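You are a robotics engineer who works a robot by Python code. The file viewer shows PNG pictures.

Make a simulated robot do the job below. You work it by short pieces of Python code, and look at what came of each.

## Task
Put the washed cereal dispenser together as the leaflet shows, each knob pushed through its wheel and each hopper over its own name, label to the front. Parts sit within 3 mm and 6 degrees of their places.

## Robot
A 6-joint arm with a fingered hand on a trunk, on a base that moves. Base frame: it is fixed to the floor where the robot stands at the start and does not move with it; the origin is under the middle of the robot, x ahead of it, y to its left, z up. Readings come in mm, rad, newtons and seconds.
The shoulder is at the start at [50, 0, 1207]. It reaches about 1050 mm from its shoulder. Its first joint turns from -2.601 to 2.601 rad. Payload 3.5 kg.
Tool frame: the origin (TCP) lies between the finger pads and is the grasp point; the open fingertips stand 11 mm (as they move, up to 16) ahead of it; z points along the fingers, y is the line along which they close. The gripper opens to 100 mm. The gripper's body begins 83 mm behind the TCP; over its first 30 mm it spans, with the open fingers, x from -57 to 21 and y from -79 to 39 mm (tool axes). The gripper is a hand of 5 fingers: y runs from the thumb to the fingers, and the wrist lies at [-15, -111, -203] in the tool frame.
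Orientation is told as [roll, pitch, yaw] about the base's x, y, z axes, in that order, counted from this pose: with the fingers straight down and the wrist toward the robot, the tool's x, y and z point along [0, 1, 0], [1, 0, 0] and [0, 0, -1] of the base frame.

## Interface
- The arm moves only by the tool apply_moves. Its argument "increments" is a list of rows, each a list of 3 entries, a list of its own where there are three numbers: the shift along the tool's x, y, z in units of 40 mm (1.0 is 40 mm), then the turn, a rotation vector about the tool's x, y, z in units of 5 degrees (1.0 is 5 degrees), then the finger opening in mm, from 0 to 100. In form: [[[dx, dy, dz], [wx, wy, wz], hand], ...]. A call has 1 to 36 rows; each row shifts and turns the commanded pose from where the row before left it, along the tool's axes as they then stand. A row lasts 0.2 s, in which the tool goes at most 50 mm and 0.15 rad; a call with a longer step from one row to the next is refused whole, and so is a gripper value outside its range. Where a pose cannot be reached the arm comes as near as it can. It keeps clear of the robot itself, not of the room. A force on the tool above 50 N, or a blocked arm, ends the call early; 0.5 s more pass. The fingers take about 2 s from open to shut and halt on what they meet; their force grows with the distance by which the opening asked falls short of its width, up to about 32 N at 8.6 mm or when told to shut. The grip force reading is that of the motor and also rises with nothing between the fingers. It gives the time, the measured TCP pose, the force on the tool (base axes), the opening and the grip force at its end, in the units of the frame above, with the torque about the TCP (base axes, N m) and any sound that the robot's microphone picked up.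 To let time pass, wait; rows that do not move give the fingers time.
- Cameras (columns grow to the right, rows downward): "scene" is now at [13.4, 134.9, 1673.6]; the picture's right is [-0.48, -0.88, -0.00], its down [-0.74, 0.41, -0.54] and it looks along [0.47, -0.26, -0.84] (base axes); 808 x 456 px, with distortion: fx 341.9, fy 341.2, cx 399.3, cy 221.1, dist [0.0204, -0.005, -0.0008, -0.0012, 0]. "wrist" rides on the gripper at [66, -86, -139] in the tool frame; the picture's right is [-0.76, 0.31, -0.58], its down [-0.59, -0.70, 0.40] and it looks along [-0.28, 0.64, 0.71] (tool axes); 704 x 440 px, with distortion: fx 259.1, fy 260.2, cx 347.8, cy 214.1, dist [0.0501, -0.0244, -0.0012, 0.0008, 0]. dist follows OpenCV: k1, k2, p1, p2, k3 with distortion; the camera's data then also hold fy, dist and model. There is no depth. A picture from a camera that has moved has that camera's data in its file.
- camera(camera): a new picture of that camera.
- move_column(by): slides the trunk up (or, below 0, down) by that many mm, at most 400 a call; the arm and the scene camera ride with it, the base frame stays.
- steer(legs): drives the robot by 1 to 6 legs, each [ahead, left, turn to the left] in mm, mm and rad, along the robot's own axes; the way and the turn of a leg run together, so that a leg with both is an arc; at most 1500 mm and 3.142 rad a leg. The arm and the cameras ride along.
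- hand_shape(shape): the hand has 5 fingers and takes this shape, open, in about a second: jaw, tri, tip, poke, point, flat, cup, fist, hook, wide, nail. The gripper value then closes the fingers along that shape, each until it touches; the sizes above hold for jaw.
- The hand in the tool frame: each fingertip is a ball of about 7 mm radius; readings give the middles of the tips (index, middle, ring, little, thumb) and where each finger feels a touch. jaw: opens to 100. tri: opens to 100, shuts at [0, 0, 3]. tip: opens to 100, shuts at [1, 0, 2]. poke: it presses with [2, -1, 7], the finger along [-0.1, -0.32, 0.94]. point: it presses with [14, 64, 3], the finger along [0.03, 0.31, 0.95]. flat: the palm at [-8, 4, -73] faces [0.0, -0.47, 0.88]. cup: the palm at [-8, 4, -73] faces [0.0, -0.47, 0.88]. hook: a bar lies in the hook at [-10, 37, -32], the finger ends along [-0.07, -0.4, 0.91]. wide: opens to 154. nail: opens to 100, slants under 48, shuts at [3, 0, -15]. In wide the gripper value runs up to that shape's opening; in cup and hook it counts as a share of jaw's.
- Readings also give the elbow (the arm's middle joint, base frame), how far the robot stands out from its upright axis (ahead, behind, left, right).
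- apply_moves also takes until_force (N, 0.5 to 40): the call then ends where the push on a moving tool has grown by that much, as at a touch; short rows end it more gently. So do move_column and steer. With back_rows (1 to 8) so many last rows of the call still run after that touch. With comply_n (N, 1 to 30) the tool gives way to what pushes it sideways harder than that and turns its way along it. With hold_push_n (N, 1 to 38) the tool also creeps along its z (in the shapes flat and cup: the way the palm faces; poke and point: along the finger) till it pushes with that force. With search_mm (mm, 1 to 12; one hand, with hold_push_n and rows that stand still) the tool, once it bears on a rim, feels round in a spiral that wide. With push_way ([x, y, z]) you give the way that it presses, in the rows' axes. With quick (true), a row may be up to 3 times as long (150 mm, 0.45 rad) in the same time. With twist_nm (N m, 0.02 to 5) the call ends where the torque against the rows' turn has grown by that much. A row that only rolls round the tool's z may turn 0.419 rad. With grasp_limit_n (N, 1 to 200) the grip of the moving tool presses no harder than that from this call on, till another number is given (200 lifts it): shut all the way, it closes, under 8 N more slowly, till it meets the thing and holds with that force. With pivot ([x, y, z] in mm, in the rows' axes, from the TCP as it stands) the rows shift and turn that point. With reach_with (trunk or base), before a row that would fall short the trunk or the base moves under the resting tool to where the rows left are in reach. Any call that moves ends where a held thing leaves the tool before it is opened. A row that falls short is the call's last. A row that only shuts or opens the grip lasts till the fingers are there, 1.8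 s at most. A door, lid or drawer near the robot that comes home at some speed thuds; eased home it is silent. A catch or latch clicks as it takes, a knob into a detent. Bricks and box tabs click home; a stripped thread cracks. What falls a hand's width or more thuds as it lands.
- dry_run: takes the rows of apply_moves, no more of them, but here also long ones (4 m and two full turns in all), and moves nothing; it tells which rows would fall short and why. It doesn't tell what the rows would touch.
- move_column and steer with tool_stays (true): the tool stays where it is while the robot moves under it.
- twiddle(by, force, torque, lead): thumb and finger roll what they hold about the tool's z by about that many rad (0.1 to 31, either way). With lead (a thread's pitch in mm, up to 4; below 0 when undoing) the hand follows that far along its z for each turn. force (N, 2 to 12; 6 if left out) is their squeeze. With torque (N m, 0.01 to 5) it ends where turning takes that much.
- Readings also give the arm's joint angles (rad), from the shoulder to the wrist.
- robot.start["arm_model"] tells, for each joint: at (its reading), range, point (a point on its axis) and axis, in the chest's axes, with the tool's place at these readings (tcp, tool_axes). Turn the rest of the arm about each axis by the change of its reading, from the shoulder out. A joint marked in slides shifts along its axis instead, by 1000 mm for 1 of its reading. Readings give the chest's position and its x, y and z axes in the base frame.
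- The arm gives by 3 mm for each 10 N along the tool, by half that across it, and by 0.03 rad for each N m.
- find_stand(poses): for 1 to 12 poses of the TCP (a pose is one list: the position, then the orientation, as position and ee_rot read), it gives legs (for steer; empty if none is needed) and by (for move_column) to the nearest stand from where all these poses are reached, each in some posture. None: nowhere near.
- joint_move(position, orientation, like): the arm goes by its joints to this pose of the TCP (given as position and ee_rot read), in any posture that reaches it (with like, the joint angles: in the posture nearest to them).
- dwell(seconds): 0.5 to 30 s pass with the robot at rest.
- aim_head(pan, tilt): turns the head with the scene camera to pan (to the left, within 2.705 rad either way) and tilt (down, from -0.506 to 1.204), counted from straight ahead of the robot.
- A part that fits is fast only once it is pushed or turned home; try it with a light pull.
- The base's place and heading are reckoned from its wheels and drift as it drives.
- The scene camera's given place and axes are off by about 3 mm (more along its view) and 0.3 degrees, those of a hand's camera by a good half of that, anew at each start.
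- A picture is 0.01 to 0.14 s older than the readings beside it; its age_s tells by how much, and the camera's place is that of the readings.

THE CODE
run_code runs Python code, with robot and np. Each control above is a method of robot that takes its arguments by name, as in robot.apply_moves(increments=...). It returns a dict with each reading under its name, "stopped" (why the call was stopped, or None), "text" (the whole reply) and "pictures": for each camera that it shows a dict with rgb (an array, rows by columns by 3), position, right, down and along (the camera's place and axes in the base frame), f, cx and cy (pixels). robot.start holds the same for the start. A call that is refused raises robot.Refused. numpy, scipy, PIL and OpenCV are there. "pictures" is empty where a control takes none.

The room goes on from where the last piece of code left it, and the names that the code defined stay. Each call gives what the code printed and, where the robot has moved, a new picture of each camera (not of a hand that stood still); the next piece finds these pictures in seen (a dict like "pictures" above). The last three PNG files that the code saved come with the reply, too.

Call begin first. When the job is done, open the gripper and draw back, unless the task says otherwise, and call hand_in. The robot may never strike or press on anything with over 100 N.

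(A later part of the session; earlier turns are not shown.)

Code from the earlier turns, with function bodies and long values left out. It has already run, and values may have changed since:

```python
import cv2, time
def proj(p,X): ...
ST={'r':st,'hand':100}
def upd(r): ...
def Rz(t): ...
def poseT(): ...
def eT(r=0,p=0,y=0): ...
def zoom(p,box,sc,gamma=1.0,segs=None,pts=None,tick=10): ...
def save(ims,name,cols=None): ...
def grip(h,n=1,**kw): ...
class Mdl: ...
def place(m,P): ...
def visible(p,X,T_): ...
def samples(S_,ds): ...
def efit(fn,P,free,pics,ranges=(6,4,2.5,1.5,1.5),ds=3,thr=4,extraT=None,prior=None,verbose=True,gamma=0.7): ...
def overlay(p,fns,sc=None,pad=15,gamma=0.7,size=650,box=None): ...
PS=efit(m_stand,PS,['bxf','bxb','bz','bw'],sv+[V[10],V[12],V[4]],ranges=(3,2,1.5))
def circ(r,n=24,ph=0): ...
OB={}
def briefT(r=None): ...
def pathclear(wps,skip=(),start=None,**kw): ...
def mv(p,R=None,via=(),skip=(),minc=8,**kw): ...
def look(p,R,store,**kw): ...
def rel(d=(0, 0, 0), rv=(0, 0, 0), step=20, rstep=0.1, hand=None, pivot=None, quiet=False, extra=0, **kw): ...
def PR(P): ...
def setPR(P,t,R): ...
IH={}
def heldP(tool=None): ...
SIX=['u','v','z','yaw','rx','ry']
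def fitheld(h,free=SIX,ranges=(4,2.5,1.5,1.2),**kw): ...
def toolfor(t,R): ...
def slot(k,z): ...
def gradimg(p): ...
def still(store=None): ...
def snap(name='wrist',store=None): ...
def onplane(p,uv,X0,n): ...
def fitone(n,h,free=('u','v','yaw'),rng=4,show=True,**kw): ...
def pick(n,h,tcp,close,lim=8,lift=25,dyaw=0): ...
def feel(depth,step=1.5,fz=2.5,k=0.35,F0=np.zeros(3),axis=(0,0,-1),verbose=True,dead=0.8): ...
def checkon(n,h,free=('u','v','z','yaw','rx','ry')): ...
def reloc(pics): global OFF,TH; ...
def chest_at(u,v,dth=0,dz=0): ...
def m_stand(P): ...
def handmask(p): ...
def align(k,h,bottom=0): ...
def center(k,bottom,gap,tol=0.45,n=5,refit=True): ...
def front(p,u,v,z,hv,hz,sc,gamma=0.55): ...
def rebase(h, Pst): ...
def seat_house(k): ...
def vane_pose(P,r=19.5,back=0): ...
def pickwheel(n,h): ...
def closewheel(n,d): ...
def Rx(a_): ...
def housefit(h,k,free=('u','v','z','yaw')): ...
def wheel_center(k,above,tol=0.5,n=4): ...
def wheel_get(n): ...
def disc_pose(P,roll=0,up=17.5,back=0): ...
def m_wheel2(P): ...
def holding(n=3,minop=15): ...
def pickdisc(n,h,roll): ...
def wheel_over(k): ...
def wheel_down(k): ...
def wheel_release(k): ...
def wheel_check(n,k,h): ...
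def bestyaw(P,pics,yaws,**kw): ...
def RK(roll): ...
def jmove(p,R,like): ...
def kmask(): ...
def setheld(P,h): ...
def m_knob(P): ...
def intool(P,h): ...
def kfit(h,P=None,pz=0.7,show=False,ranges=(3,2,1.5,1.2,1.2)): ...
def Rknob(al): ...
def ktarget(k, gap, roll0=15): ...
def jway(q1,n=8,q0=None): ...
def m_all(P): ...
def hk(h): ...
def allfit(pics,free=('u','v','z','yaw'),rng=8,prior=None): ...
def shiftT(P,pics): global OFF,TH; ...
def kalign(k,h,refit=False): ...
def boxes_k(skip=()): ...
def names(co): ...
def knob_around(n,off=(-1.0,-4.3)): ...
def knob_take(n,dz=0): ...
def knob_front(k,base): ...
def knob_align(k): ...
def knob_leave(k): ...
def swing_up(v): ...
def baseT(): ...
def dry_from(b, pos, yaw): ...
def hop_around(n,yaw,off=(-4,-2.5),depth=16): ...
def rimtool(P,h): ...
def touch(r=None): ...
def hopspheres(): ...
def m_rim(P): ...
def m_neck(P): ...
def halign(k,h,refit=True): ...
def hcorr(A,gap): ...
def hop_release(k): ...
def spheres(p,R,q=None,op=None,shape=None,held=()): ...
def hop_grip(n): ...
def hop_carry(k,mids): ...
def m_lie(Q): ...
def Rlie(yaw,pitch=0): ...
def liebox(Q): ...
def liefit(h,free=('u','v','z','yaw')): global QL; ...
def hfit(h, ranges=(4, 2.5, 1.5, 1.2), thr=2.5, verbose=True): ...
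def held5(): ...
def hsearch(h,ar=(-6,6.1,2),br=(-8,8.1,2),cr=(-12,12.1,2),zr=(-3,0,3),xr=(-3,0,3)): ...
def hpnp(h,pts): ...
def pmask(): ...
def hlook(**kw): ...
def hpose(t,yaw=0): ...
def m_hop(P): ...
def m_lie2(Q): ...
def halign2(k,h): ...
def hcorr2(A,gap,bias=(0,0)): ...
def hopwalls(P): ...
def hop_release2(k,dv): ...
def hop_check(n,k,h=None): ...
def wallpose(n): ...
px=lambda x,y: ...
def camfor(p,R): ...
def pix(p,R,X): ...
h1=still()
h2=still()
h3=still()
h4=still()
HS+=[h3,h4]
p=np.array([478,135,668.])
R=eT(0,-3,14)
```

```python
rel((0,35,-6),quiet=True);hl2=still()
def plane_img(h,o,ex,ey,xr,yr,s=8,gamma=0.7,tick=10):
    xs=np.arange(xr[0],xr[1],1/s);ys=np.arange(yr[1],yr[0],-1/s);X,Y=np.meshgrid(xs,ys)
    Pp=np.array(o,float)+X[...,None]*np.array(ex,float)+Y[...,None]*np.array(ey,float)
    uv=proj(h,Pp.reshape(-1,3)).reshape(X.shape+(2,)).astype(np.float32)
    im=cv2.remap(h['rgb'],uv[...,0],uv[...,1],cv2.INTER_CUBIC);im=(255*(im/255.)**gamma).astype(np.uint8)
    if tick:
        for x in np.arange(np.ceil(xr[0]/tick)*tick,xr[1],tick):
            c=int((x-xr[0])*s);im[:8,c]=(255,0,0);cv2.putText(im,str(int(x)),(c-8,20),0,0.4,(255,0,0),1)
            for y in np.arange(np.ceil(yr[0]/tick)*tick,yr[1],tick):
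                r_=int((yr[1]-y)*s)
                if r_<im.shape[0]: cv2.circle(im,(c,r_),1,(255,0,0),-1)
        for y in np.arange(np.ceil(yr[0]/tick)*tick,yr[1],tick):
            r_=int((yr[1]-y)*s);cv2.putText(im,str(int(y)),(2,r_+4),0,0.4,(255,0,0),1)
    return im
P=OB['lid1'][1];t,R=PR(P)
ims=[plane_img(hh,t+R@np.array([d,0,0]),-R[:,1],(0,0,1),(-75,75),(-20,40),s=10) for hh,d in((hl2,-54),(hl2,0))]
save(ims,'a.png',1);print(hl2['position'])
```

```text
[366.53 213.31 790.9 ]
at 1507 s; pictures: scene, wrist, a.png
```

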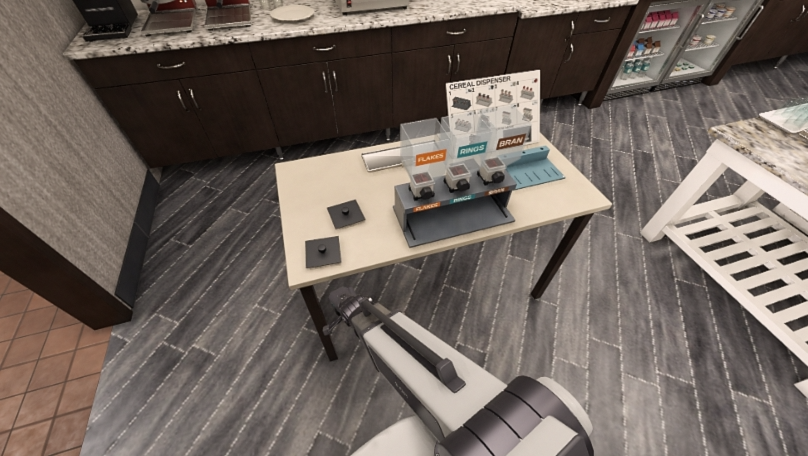

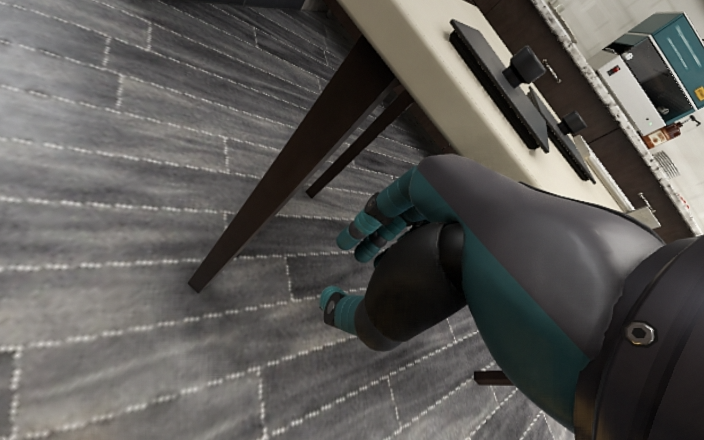

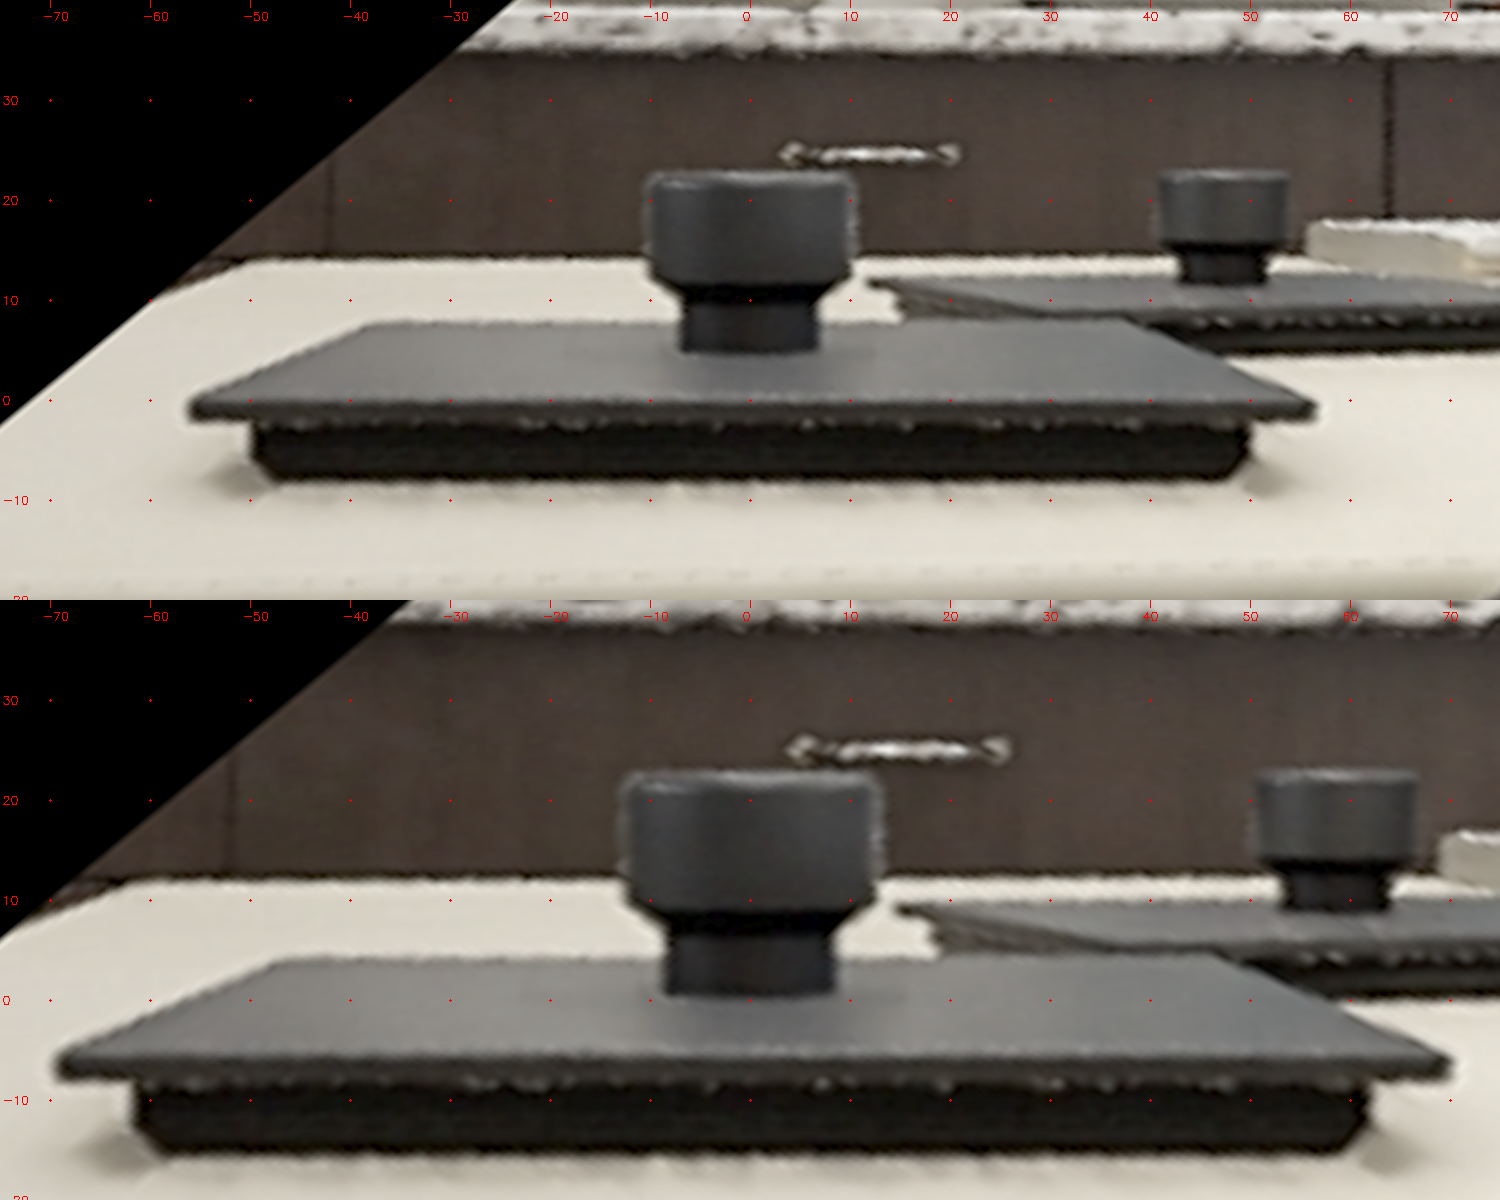

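```python
def m_lid(P):
    m=Mdl();a_=P['a'];m.box(-a_,a_,-a_,a_,-P['t'],0,vert=False)
    A_=[(x,y,10) for x,y in circ(P['kr'],16)];B_=[(x,y,P['kh']) for x,y in circ(P['kr']-0.4,16)];m.loop(B_);m.walls(A_,B_,False);m.cap(B_)
    return place(m,P)
for n in ('lid1','lid2','lid3'):
    P=dict(OB[n][1]);P.update(a=56.0,t=2.5,kr=12.5,kh=22.0,rx=0,ry=0);OB[n]=(m_lid,P)
mv((600,170,900),eT(0,0,0),via=[((476,150,740),eT(0,2,14)),((495,140,810),eT(0,5,14)),((550,150,880),eT(0,5,10))],quiet=True,minc=12)
upd(robot.hand_shape(shape='tri'));ST['shape']='tri' if 'shape' in ST else None
print(ST.keys());grip(48,3)
P=OB['lid1'][1]
h=look((P['u']+3,P['v'],P['z']+50),eT(0,0,P['yaw']),None);briefT()
P=fitone('lid1',h,free=('u','v','z','yaw'),rng=6)
print(ST['r']['text'])
```

```text
dict_keys(['r', 'hand', 'held', 'shape'])
T [649.6 183.4 816.4] rpy [-0.3 -0.3 -5.9] F [-0.  1.  0.] Tq [-0.02 -0.01  0.02] op 48.8 gf 0.0 q [-0.3   1.27  0.    0.16 -0.38 -0.7   0.62] 
    mean force: [0.18, 0.18, 0.08]
lid1 {'u': 645.8, 'v': 183.9, 'z': 769.8, 'yaw': -5.8} n 210 med 0.16 in 0.95
time: 1513.7
position: [671.8, 46.4, 816.4]
ee_rot: [-0.005, -0.005, -0.326]
wrist_force: [0.2, 1.0, 0.0]
mean force: [0.18, 0.18, 0.08]
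wrist_torque: [-0.02, -0.01, 0.02]
opening: 48.8
gripper_force: 0.0
shape: tri
fingertips: [[9.2, 31.0, 4.2], [-8.6, 31.3, 3.7], [-22.9, -17.6, -41.6], [-33.1, -15.8, -49.9], [0.6, -31.8, 3.0]]
joint angles: [-0.298, 1.272, 0.0, 0.162, -0.379, -0.698, 0.616]
elbow: [464.4, 61.1, 1050.4]
trunk travel left (down, up): [-704.0, 6.0]
robot x, y, heading: [-97.5, 29.5, -0.227]
stands out: [811.0, 352.0, 310.0, 310.0]
chest position: [-100.2, 35.5, 1207.5]
chest axes: [[0.9747, -0.2233, 0.0005], [0.2233, 0.9747, -0.0011], [-0.0003, 0.0011, 1.0]]
head pan, tilt: [-0.3, 0.848]
at 1514 s; pictures: scene, wrist, a.png
```

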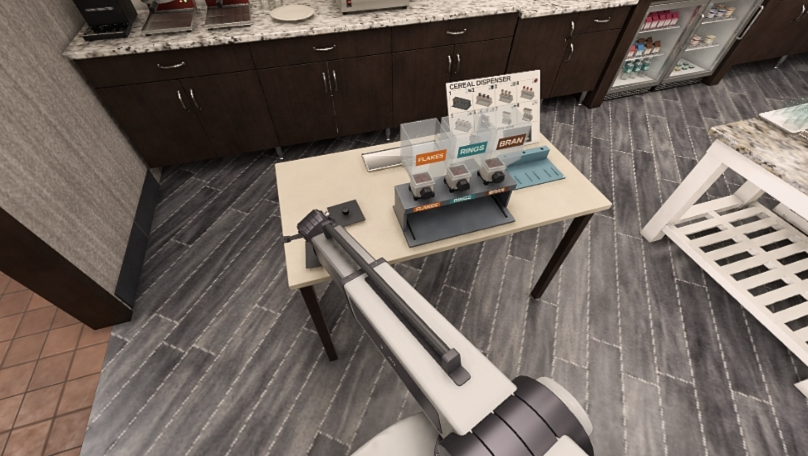

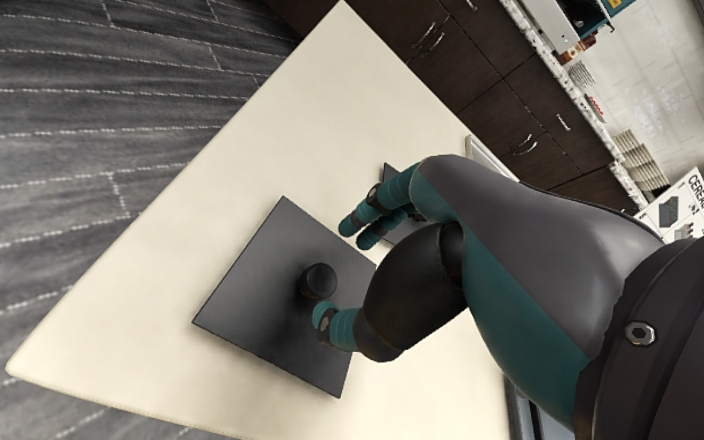

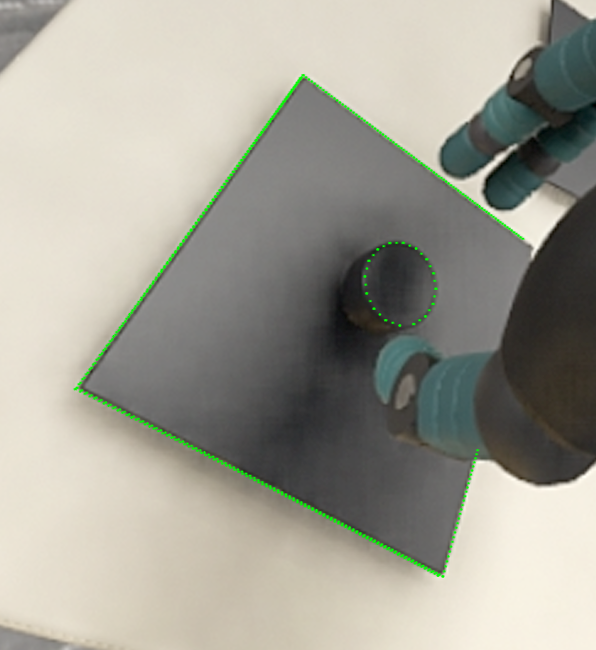

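```python
P=dict(OB['lid1'][1],z=768.6);P=efit(m_lid,P,['u','v','yaw','a','t'],[h],ranges=(2,1.5,1.2))
P=dict(P,a=56.0,t=2.5);OB['lid1']=(m_lid,P)
t,R=PR(P);tcp=t+R@np.array([2,0,18.8])
h=pick('lid1',h,tcp,8,lim=20,lift=14);briefT();print(touch())
Pq=fitheld(h);save([overlay(h,m_lid(Pq),size=800)],'a.png',1)
```

```text
{'u': 646.2, 'v': 183.4, 'yaw': -5.8, 'a': 56.4, 't': 0.0} n 256 med 0.06 in 0.96
tool [647.8 185.4 787.4]
T [646.9 183.4 787.2] rpy [-0.3 -0.3 -5.9] F [-0.2 -0.7 -0.2] Tq [0.   0.   0.02] op 17.6 gf 14.2 q [-0.3   1.23  0.    0.17 -0.4  -0.66  0.65] 
    mean force: [0.11, -0.26, 0.27]
    touch: [[6.0, 10.0, 4.3], [-7.7, 11.1, 3.9], -, -, [-1.1, -13.3, 3.1]]
T [647.  184.9 801.7] rpy [-0.2 -0.3 -5.9] F [ 0.5  0.2 -0.4] Tq [ 0.02 -0.02  0.01] op 15.9 gf 20.1 q [-0.3   1.25  0.    0.17 -0.39 -0.68  0.64] 
    touch: [[6.6, 10.0, 4.2], [-7.7, 11.1, 3.6], -, -, [-1.1, -12.9, 3.0]]
T [647.  184.9 801.6] rpy [-0.3 -0.3 -5.9] F [-0.3 -0.7 -1.2] Tq [0.01 0.   0.02] op 15.9 gf 20.0 q [-0.3   1.25  0.    0.17 -0.39 -0.68  0.64] 
    mean force: [-0.07, -0.36, -0.22]
    touch: [[7.7, 9.7, 4.0], [-6.8, 10.7, 4.1], -, -, [-1.4, -12.7, 3.1]]
touch: [[7.7, 9.7, 4.0], [-6.8, 10.7, 4.1], -, -, [-1.4, -12.7, 3.1]]
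held {'u': 644.9, 'v': 185.4, 'z': 783.8, 'yaw': -4.6, 'rx': -0.7, 'ry': -0.5} n 176 med 0.22 in 0.85
  in tool [-1.3 -1.6 18.4]
at 1520 s; pictures: scene, wrist, a.png
```

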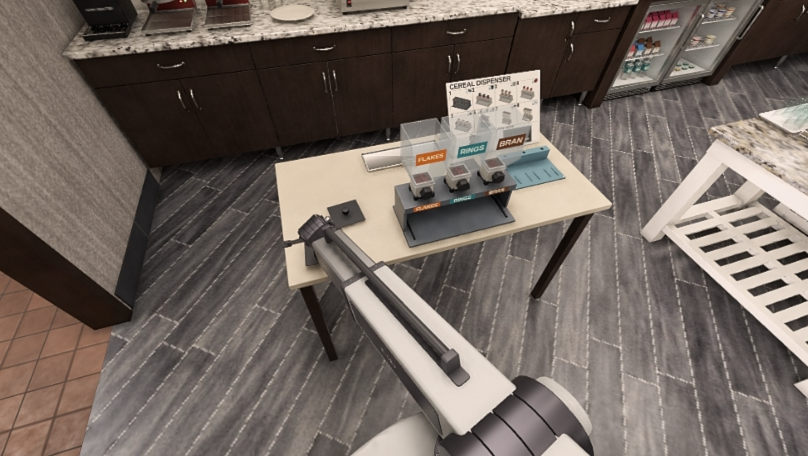

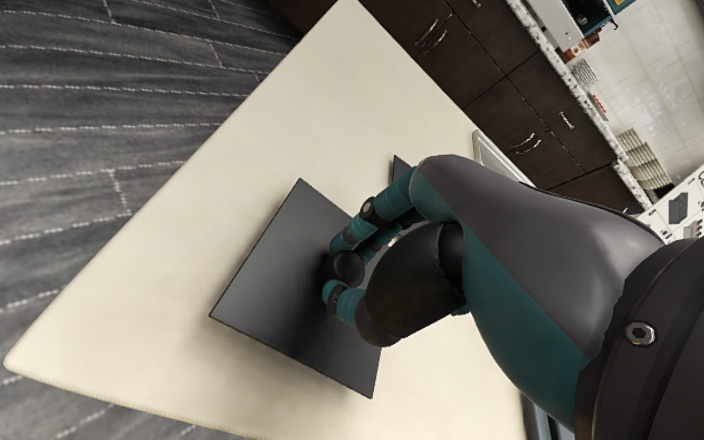

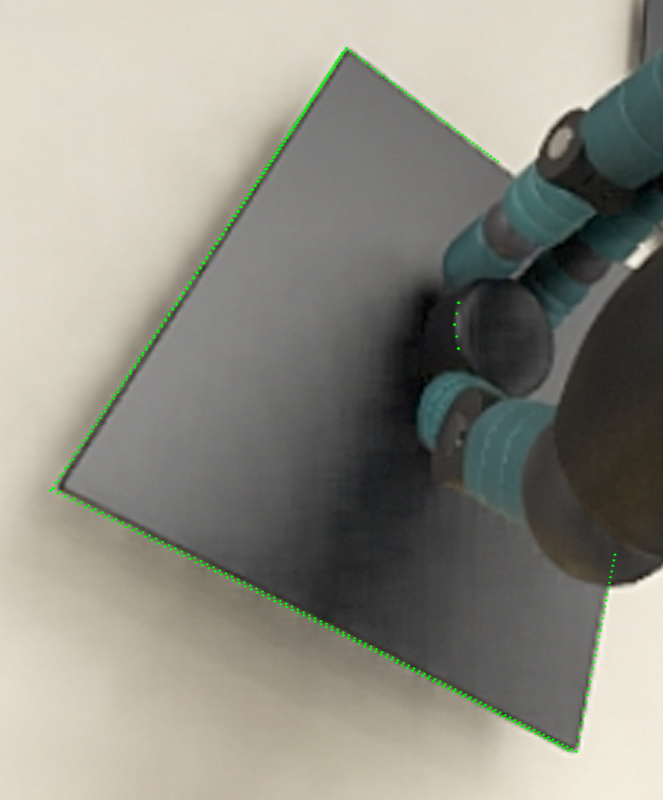

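```python
def m_lidS(P):
    # outline as the wrist camera sees it (from front-left, above)
    m=Mdl();a_=P['a'];t_=P['t']
    m.S+= [((-a_,-a_,-t_),(-a_,a_,-t_)),((-a_,a_,-t_),(a_,a_,-t_)),((a_,a_,0),(a_,-a_,0)),((a_,-a_,0),(-a_,-a_,0))]
    m.cap([(-a_+1,-a_+1,-0.5),(a_-1,-a_+1,-0.5),(a_-1,a_-1,-0.5),(-a_+1,a_-1,-0.5)])
    return place(m,P)
def lidspheres():
    return [(tuple(IH['t']+IH['R']@np.array([x,y,-4.5])),5.5) for x in np.linspace(-51,51,7) for y in np.linspace(-51,51,7) if max(abs(x),abs(y))>50 or (x==0 and y==0)]
IH['f']=m_lidS;IH['P']['a']=56.3
Pq=fitheld(h,ranges=(2,1.5,1.2));Pq=fitheld(h,ranges=(1.2,1.2),free=list(SIX))
ST['held']=lidspheres()
def held3():
    r=ST['r'];t=touch(r)
    if t.count('[')-1<3 or r['gripper_force']<12 or r['stopped']: briefT();raise RuntimeError('hold? %s'%t)
def lpose(b,yaw=0): return toolfor(b,Rz(np.radians(yaw)))
for b in ([646,170,860],[660,100,1050],[670,20,1200]):
    mv(*lpose(b),step=20,quiet=True);held3()
h=still();Pq=fitheld(h,ranges=(2,1.5,1.2));save([overlay(h,m_lidS(Pq),size=800)],'a.png',1);briefT()
```

```text
held {'u': 645.3, 'v': 185.0, 'z': 783.4, 'yaw': -4.6, 'rx': 0.4, 'ry': 0.6} n 100 med 0.11 in 1.0
  in tool [-1.7 -1.2 18.8]
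held {'u': 645.3, 'v': 185.0, 'z': 783.4, 'yaw': -4.6, 'rx': 0.4, 'ry': 0.6} n 100 med 0.11 in 1.0
  in tool [-1.7 -1.2 18.8]
held {'u': 671.3, 'v': 18.0, 'z': 1200.4, 'yaw': -0.9, 'rx': -1.7, 'ry': -0.9} n 101 med 0.06 in 0.99
  in tool [-2.5 -1.6 18.9]
T [ 672.1   20.3 1219.1] rpy [-0.6 -0.9 -1.4] F [ 0.2 -0.2 -0.3] Tq [-0.01 -0.01  0.  ] op 14.4 gf 20.4 q [-0.02  1.91  0.    0.16 -0.03 -1.25  0.04] 
    mean force: [0.23, -0.31, -0.75]
    touch: [[6.3, 9.1, 4.3], [-7.1, 10.5, 4.0], -, -, [-1.0, -13.5, 2.9]]
at 1528 s; pictures: scene, wrist, a.png
```

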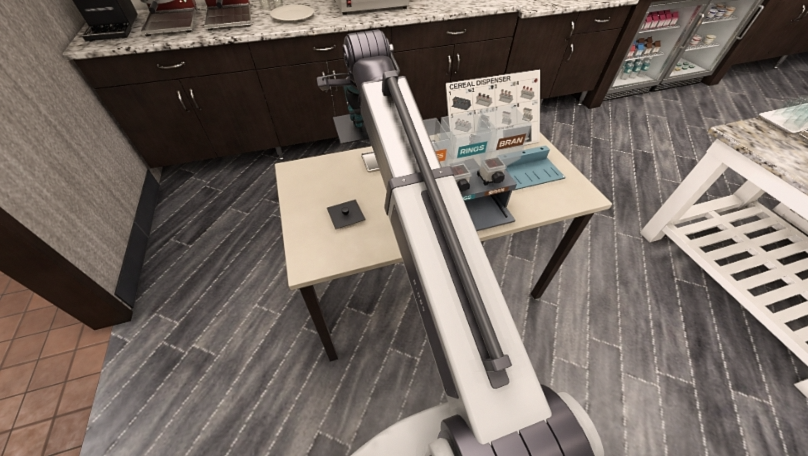

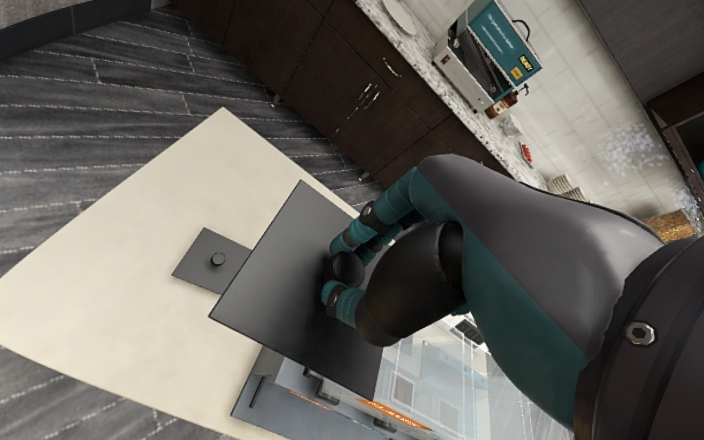

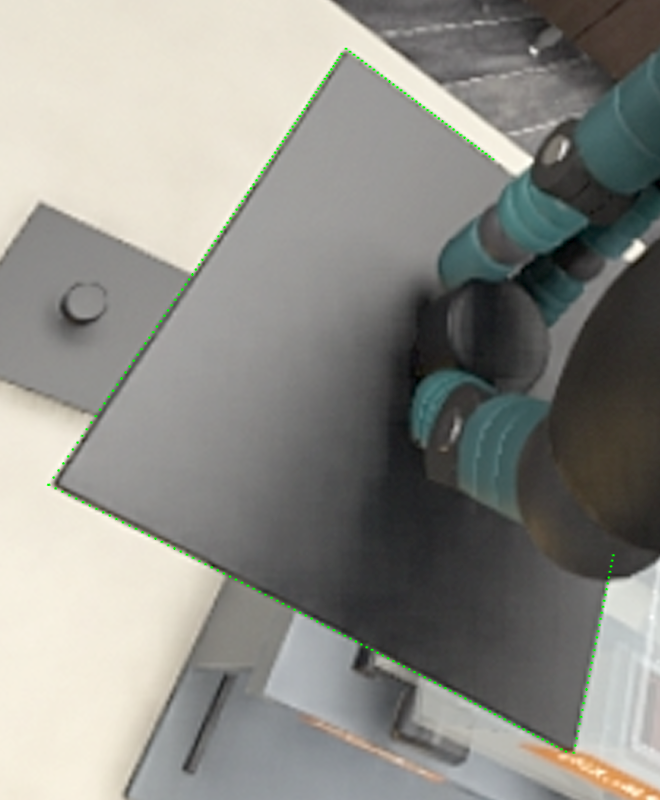

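```python
ST['held']=lidspheres()
mv(*lpose([686.2,-293.5,1195]),step=20,quiet=True);held3()
mv(*lpose([686.2,-293.5,1168]),step=10,quiet=True);held3()
h=still()
Pq=fitheld(h,ranges=(2,1.5,1.2))
save([overlay(h,[m_lidS(Pq),m_hop(OB['RINGS'][1])],size=1100)],'a.png',1);briefT()
```

```text
held {'u': 686.5, 'v': -293.4, 'z': 1167.7, 'yaw': -0.2, 'rx': -0.4, 'ry': 0.1} n 101 med 0.08 in 1.0
  in tool [-2.7 -1.6 19.2]
T [ 688.4 -291.7 1188.3] rpy [ 1.3  0.3 -0.7] F [ 0.  -0.5 -0.7] Tq [0.   0.   0.01] op 14.3 gf 19.8 q [ 0.46  1.82  0.    0.24  0.29 -1.25 -0.45] 
    mean force: [-0.07, 0.06, -0.63]
    touch: [[6.1, 8.6, 3.9], [-6.8, 10.4, 3.6], -, -, [-0.7, -13.4, 3.4]]
at 1533 s; pictures: scene, wrist, a.png
```

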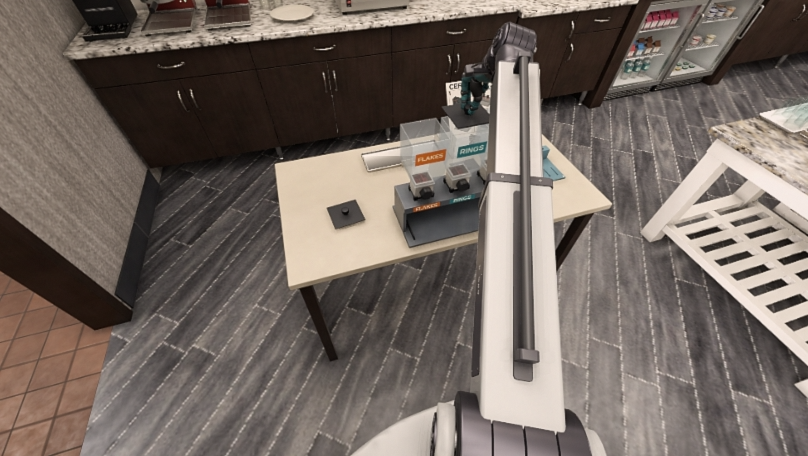

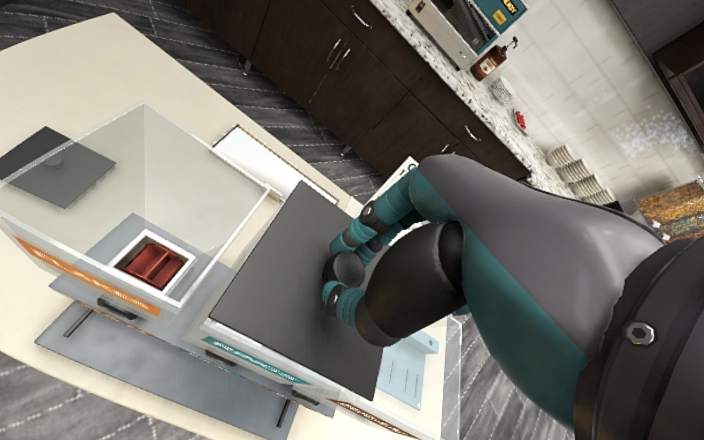

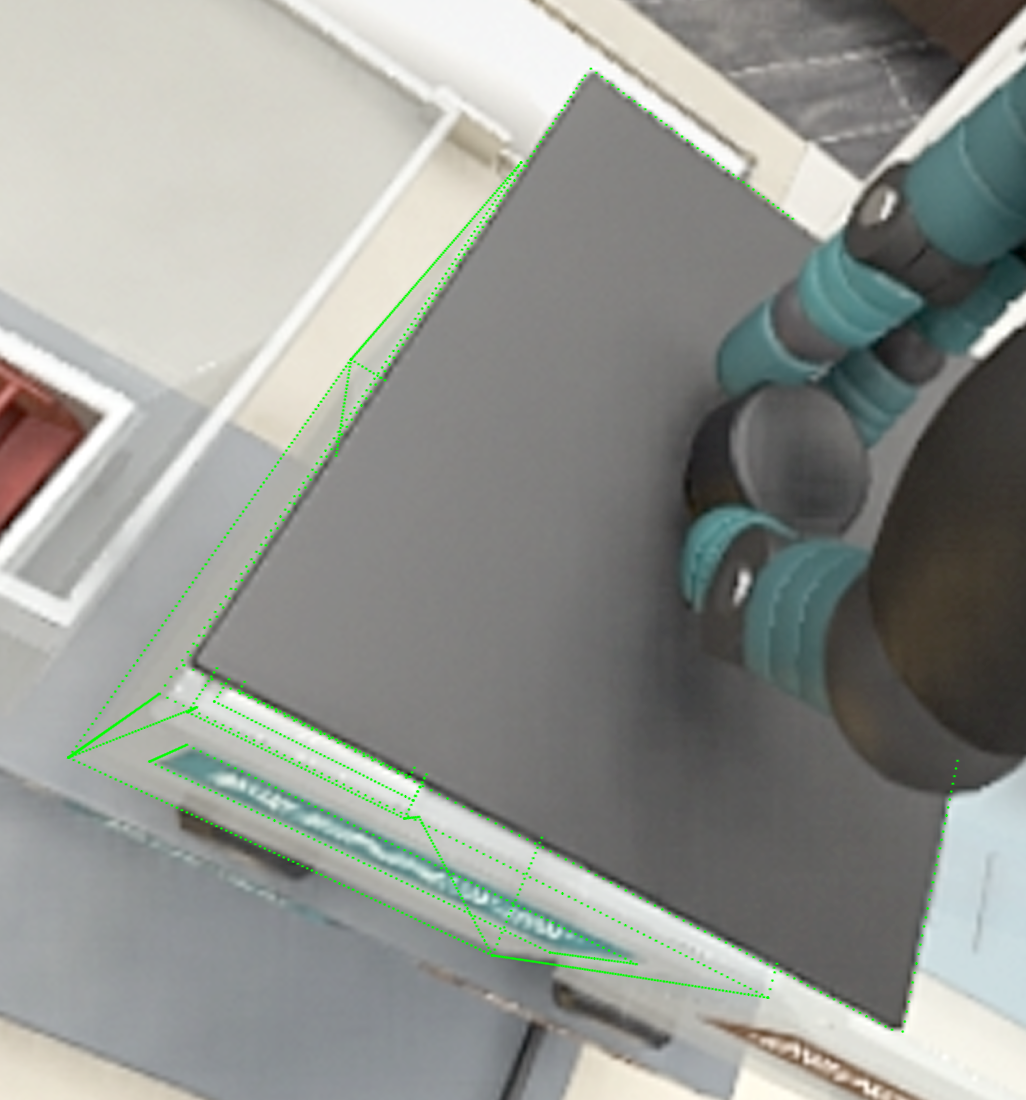

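```python
hA=h
mv(*lpose([696,-375,1172]),step=12,quiet=True);held3();hB=still();Pq=fitheld(hB,ranges=(2,1.5,1.2))
def lidT(h): 
    P=heldP(h['tool']);m=Mdl();a_=P['a']+1.5;m.cap([(-a_,-a_,-1),(a_,-a_,-1),(a_,a_,-1),(-a_,a_,-1)]);m.S.append(((0,0,0),(0,0,1)));return place(m,P)[1]
def m_top(P):
    m=Mdl();m.loop(m.rect(-P['a'],P['a'],-P['a'],P['a'],0));m.loop(m.rect(-P['ai'],P['ai'],-P['ai'],P['ai'],0));m.cap([(0,0,-50),(0.1,0,-50),(0,0.1,-50)]);return place(m,P)
TOP={k:dict(u=686.2,v=slot(k,0)[1],z=1133.1,yaw=0,rx=0,ry=0,a=55.0,ai=52.5) for k in (1,0,-1)}
P1=efit(m_top,TOP[1],['u','v','z','yaw','ai'],[hA],ranges=(4,2.5,1.5,1.2),extraT=lidT(hA),thr=2)
P0=efit(m_top,TOP[0],['u','v','z','yaw','ai'],[hB],ranges=(4,2.5,1.5,1.2),extraT=lidT(hB),thr=2)
save([overlay(hA,m_top(P1),size=900,gamma=1.5),overlay(hB,m_top(P0),size=900,gamma=1.5)],'a.png',2)
```

```text
held {'u': 695.5, 'v': -375.4, 'z': 1170.8, 'yaw': 5.5, 'rx': 5.8, 'ry': -1.0} n 41 med 0.27 in 0.73
  in tool [-2.2 -1.2 18.8]
{'u': 686.1, 'v': -168.4, 'z': 1132.2, 'yaw': -0.1, 'ai': 52.6} n 205 med 0.2 in 0.87
{'u': 686.8, 'v': -294.1, 'z': 1132.8, 'yaw': 0.7, 'ai': 52.5} n 196 med 0.12 in 1.0
at 1536 s; pictures: scene, wrist, a.png
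```

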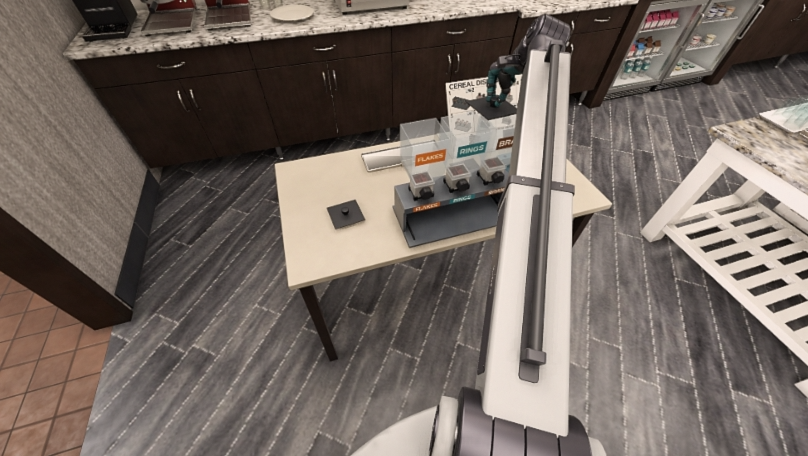

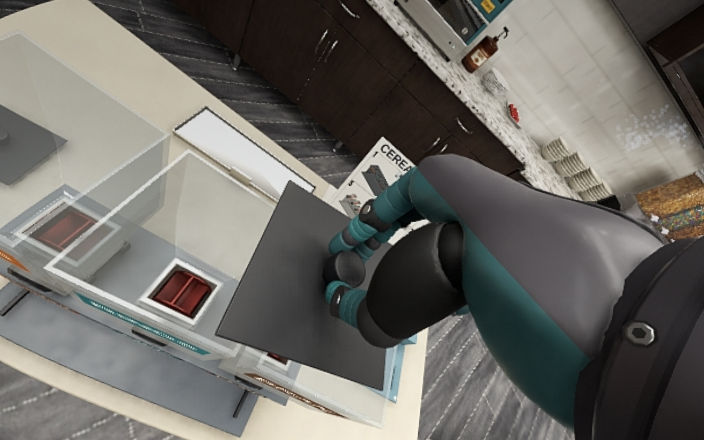

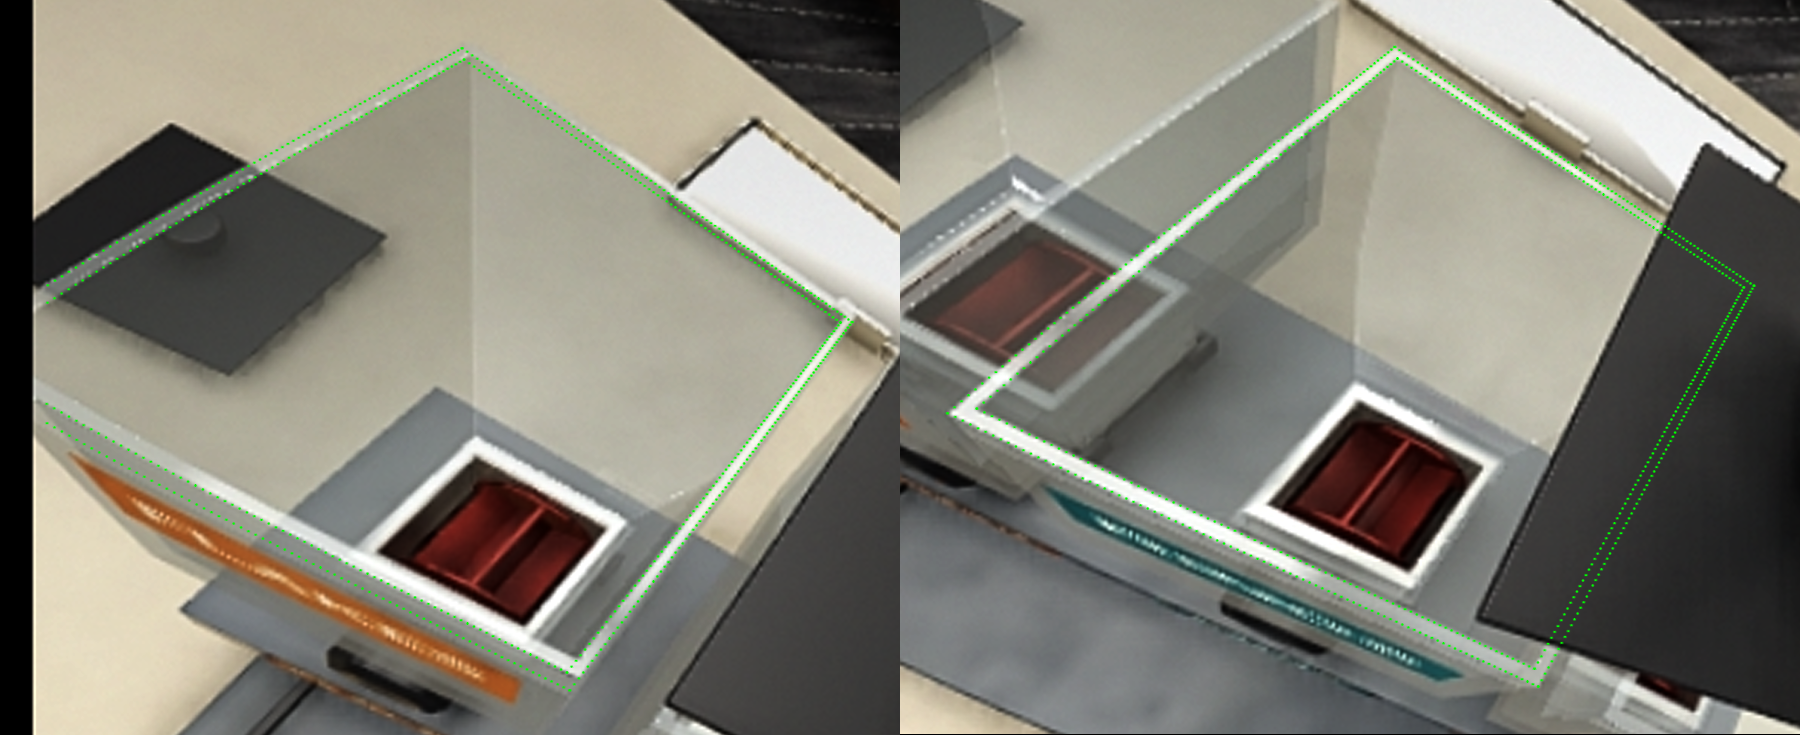

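```python
print(ST['r']['text'])
Pq=heldP(hB['tool']);print({k:round(Pq[k],1) for k in SIX})
Pq=fitheld(hB,ranges=(8,5,3,2,1.5,1.2))
save([overlay(hB,m_lidS(Pq),size=800),zoom(hB,(300,210,420,330),7,0.7,tick=0),zoom(hA,(300,210,420,330),7,0.7,tick=0)],'a.png',3)
```

```text
time: 1535.5
position: [594.8, -507.4, 1191.2]
ee_rot: [0.031, 0.005, -0.232]
wrist_force: [0.1, -0.7, -0.5]
mean force: [0.15, -0.11, -1.07]
wrist_torque: [0.02, -0.03, 0.0]
opening: 14.4
gripper_force: 19.9
shape: tri
fingertips: [[9.1, 12.6, 4.1], [-8.6, 15.4, 4.4], [-22.7, -20.0, -55.1], [-31.9, -17.0, -62.6], [-2.3, -16.9, 2.5]]
touch: [[6.8, 9.7, 4.4], [-5.8, 13.1, 3.8], -, -, [-1.8, -11.9, 3.1]]
joint angles: [0.552, 1.813, 0.0, 0.291, 0.354, -1.274, -0.545]
elbow: [414.0, -434.2, 1369.4]
trunk travel left (down, up): [-704.0, 6.0]
robot x, y, heading: [-97.5, 29.5, -0.227]
stands out: [851.0, 352.0, 310.0, 445.0]
chest position: [-100.1, 34.3, 1209.1]
chest axes: [[0.9747, -0.2234, 0.0004], [0.2234, 0.9747, 0.0002], [-0.0004, -0.0002, 1.0]]
head pan, tilt: [-0.3, 0.848]
{'u': np.float64(695.5), 'v': np.float64(-375.4), 'z': np.float64(1170.8), 'yaw': np.float64(5.5), 'rx': np.float64(5.8), 'ry': np.float64(-1.0)}
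held {'u': 695.4, 'v': -375.8, 'z': 1170.3, 'yaw': 7.3, 'rx': 2.7, 'ry': 2.1} n 101 med 0.09 in 0.98
  in tool [-2.5 -1.3 19.3]
at 1536 s; pictures: none, as the robot has not moved
```

```python
for i in range(3):
    r=upd(robot.dwell(seconds=1.0));print(r['opening'],r['gripper_force'],[l for l in r['text'].split('\n') if l.startswith('fingertips')][0])
    h=snap();Pq=fitheld(h,ranges=(3,2,1.5,1.2))
save([overlay(h,m_lidS(Pq),size=800)],'a.png',1)
```

```text
14.9 19.6 fingertips: [[9.2, 14.0, 3.4], [-8.8, 14.8, 4.0], [-22.7, -20.0, -55.1], [-31.9, -17.0, -62.6], [-0.4, -17.9, 1.4]]
held {'u': 695.5, 'v': -375.5, 'z': 1170.2, 'yaw': 2.3, 'rx': 1.9, 'ry': 2.2} n 98 med 0.06 in 1.0
  in tool [-2.3 -1.2 19.3]
15.9 19.9 fingertips: [[9.4, 13.2, 2.8], [-8.3, 14.7, 3.9], [-22.7, -20.0, -55.1], [-31.9, -17.0, -62.6], [-0.4, -17.9, 1.4]]
held {'u': 695.5, 'v': -375.0, 'z': 1170.3, 'yaw': 2.1, 'rx': 2.7, 'ry': 1.6} n 99 med 0.08 in 0.98
  in tool [-1.8 -1.2 19.3]
15.9 19.6 fingertips: [[9.4, 13.2, 2.8], [-7.8, 14.5, 2.8], [-22.7, -20.0, -55.1], [-31.9, -17.0, -62.6], [2.8, -16.8, 2.2]]
held {'u': 692.7, 'v': -373.5, 'z': 1178.6, 'yaw': -4.5, 'rx': 1.4, 'ry': 5.8} n 72 med 0.09 in 0.9
  in tool [-0.1 -4.  11. ]
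at 1539 s; pictures: scene, wrist, a.png
```

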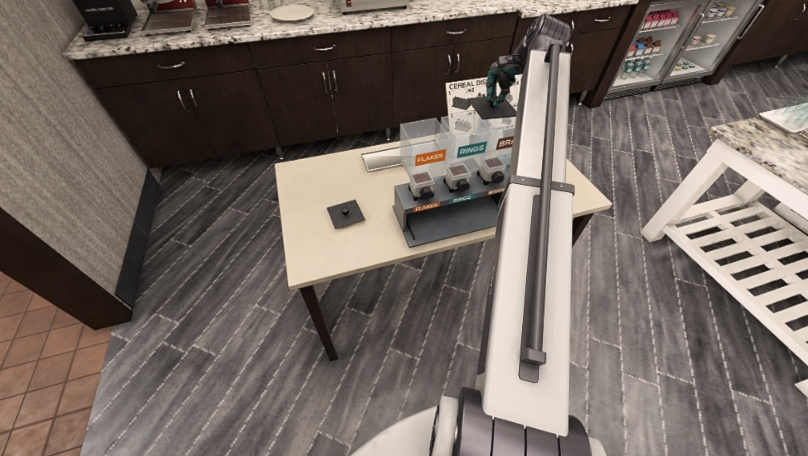

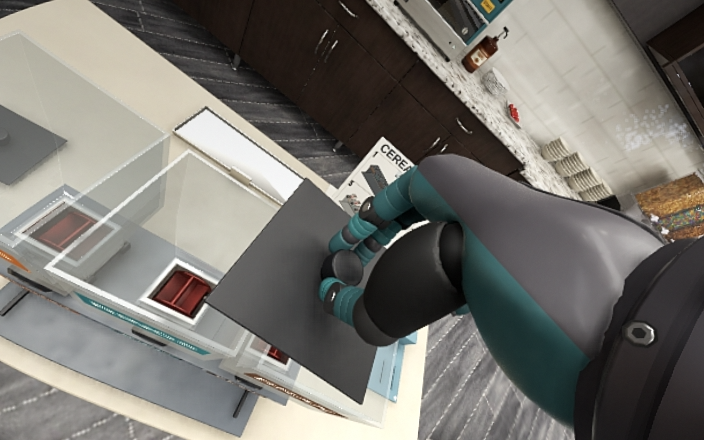

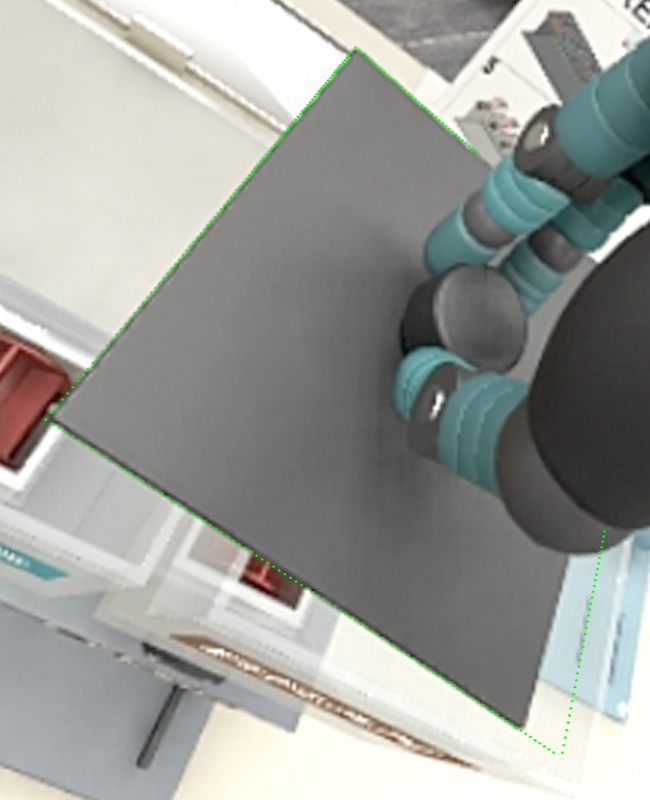

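```python
LID0=dict(t=np.array([-1.8,-1.3,19.2]),R=None)
def lfit(h,verbose=True):
    # robust fit of the held lid: search yaw first
    tp,tR=h['tool'];best=None
    for yw in np.arange(-14,14.1,2):
        R=np.array([[0,1,0],[1,0,0],[0,0,-1.]])@Rz(np.radians(yw));P=setPR(IH['P'],tp+tR@LID0['t'],tR@R)
        S_,_=m_lidS(P);si,tt=samples(S_,3);X=S_[si,0]+(S_[si,1]-S_[si,0])*tt[:,None];ok,uv=visible(h,X,np.zeros((1,3,3))+1e4)
        D=S_[si,1]-S_[si,0];tg=proj(h,X+D*0.01)-uv;tg/=np.linalg.norm(tg,axis=1,keepdims=True);
        if best is None: gx,gy=gradimg(h);gx=cv2.GaussianBlur(gx,(0,0),1.5);gy=cv2.GaussianBlur(gy,(0,0),1.5)
        ij=np.clip(uv.round().astype(int),0,[703,439]);g=np.linalg.norm(-gx[ij[:,1],ij[:,0]]*tg[:,1:2]+gy[ij[:,1],ij[:,0]]*tg[:,0:1],axis=1)
        sc=(np.sqrt(g)*ok).sum()
        if best is None or sc>best[0]: best=(sc,P)
    P=efit(m_lidS,best[1],list(SIX),[h],ranges=(5,3,2,1.5,1.2),verbose=verbose,prior=dict(u=1.5,v=1.5,z=0.7))
    t,R=PR(P);IH.update(t=tR.T@(t-tp),R=tR.T@R)
    if verbose: print('  in tool',IH['t'].round(1))
    return P
Pq=lfit(h)
p,R=poseT();Rn=eT(0,0,0);pn=np.array([686.5,-294,1153])-Rn@IH['t']
mv(pn,Rn,via=[(pn+np.array([0,0,14]),Rn)],step=12,quiet=True,minc=3);held3()
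def ftips(): return [l for l in ST['r']['text'].split('\n') if l.startswith('fingertips')][0].replace(', [-22.7, -20.0, -55.1], [-31.9, -17.0, -62.6]','')
h=still();Pq=lfit(h);print(ST['r']['opening'],ST['r']['gripper_force'],ftips())
r=grip(8,3,grasp_limit_n=11)
for i in range(4):
    r=upd(robot.dwell(seconds=1.0));print(r['opening'],r['gripper_force'],ftips())
    h=snap();Pq=lfit(h)
save([overlay(h,m_lidS(Pq),size=800)],'a.png',1)
```

```text
{'u': 695.3, 'v': -373.8, 'z': 1170.5, 'yaw': -4.5, 'rx': 2.3, 'ry': 1.1} n 99 med 0.08 in 0.98
  in tool [-0.6 -1.4 19.1]
{'u': 685.0, 'v': -293.4, 'z': 1152.3, 'yaw': -1.0, 'rx': 0.7, 'ry': 0.1} n 100 med 0.07 in 1.0
  in tool [-1.2 -1.5 19.2]
15.7 20.5 fingertips: [[9.4, 13.2, 2.8], [-7.8, 14.5, 2.8], [0.5, -18.0, 2.9]]
16.4 11.0 fingertips: [[8.5, 11.6, 3.0], [-9.5, 13.4, 2.9], [-0.6, -19.5, 2.9]]
{'u': 684.3, 'v': -295.2, 'z': 1152.4, 'yaw': 3.4, 'rx': -1.5, 'ry': -0.4} n 101 med 0.07 in 1.0
  in tool [-3.  -2.2 19.2]
16.6 11.5 fingertips: [[8.5, 11.6, 3.0], [-9.5, 13.4, 2.9], [0.6, -19.5, 3.3]]
{'u': 684.4, 'v': -295.0, 'z': 1152.3, 'yaw': 2.2, 'rx': -1.7, 'ry': -0.7} n 101 med 0.07 in 1.0
  in tool [-2.8 -2.1 19.4]
16.6 11.4 fingertips: [[8.5, 11.6, 3.0], [-9.5, 13.4, 2.9], [0.6, -19.5, 3.3]]
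{'u': 684.4, 'v': -295.0, 'z': 1152.3, 'yaw': 2.2, 'rx': -1.7, 'ry': -0.7} n 101 med 0.07 in 1.0
  in tool [-2.8 -2.1 19.3]
16.1 10.6 fingertips: [[9.0, 12.9, 4.1], [-9.5, 13.4, 2.9], [1.3, -18.5, 2.8]]
{'u': 684.5, 'v': -294.2, 'z': 1152.2, 'yaw': -0.5, 'rx': -1.2, 'ry': -0.4} n 100 med 0.07 in 1.0
  in tool [-2.1 -1.9 19.5]
at 1546 s; pictures: scene, wrist, a.png
```

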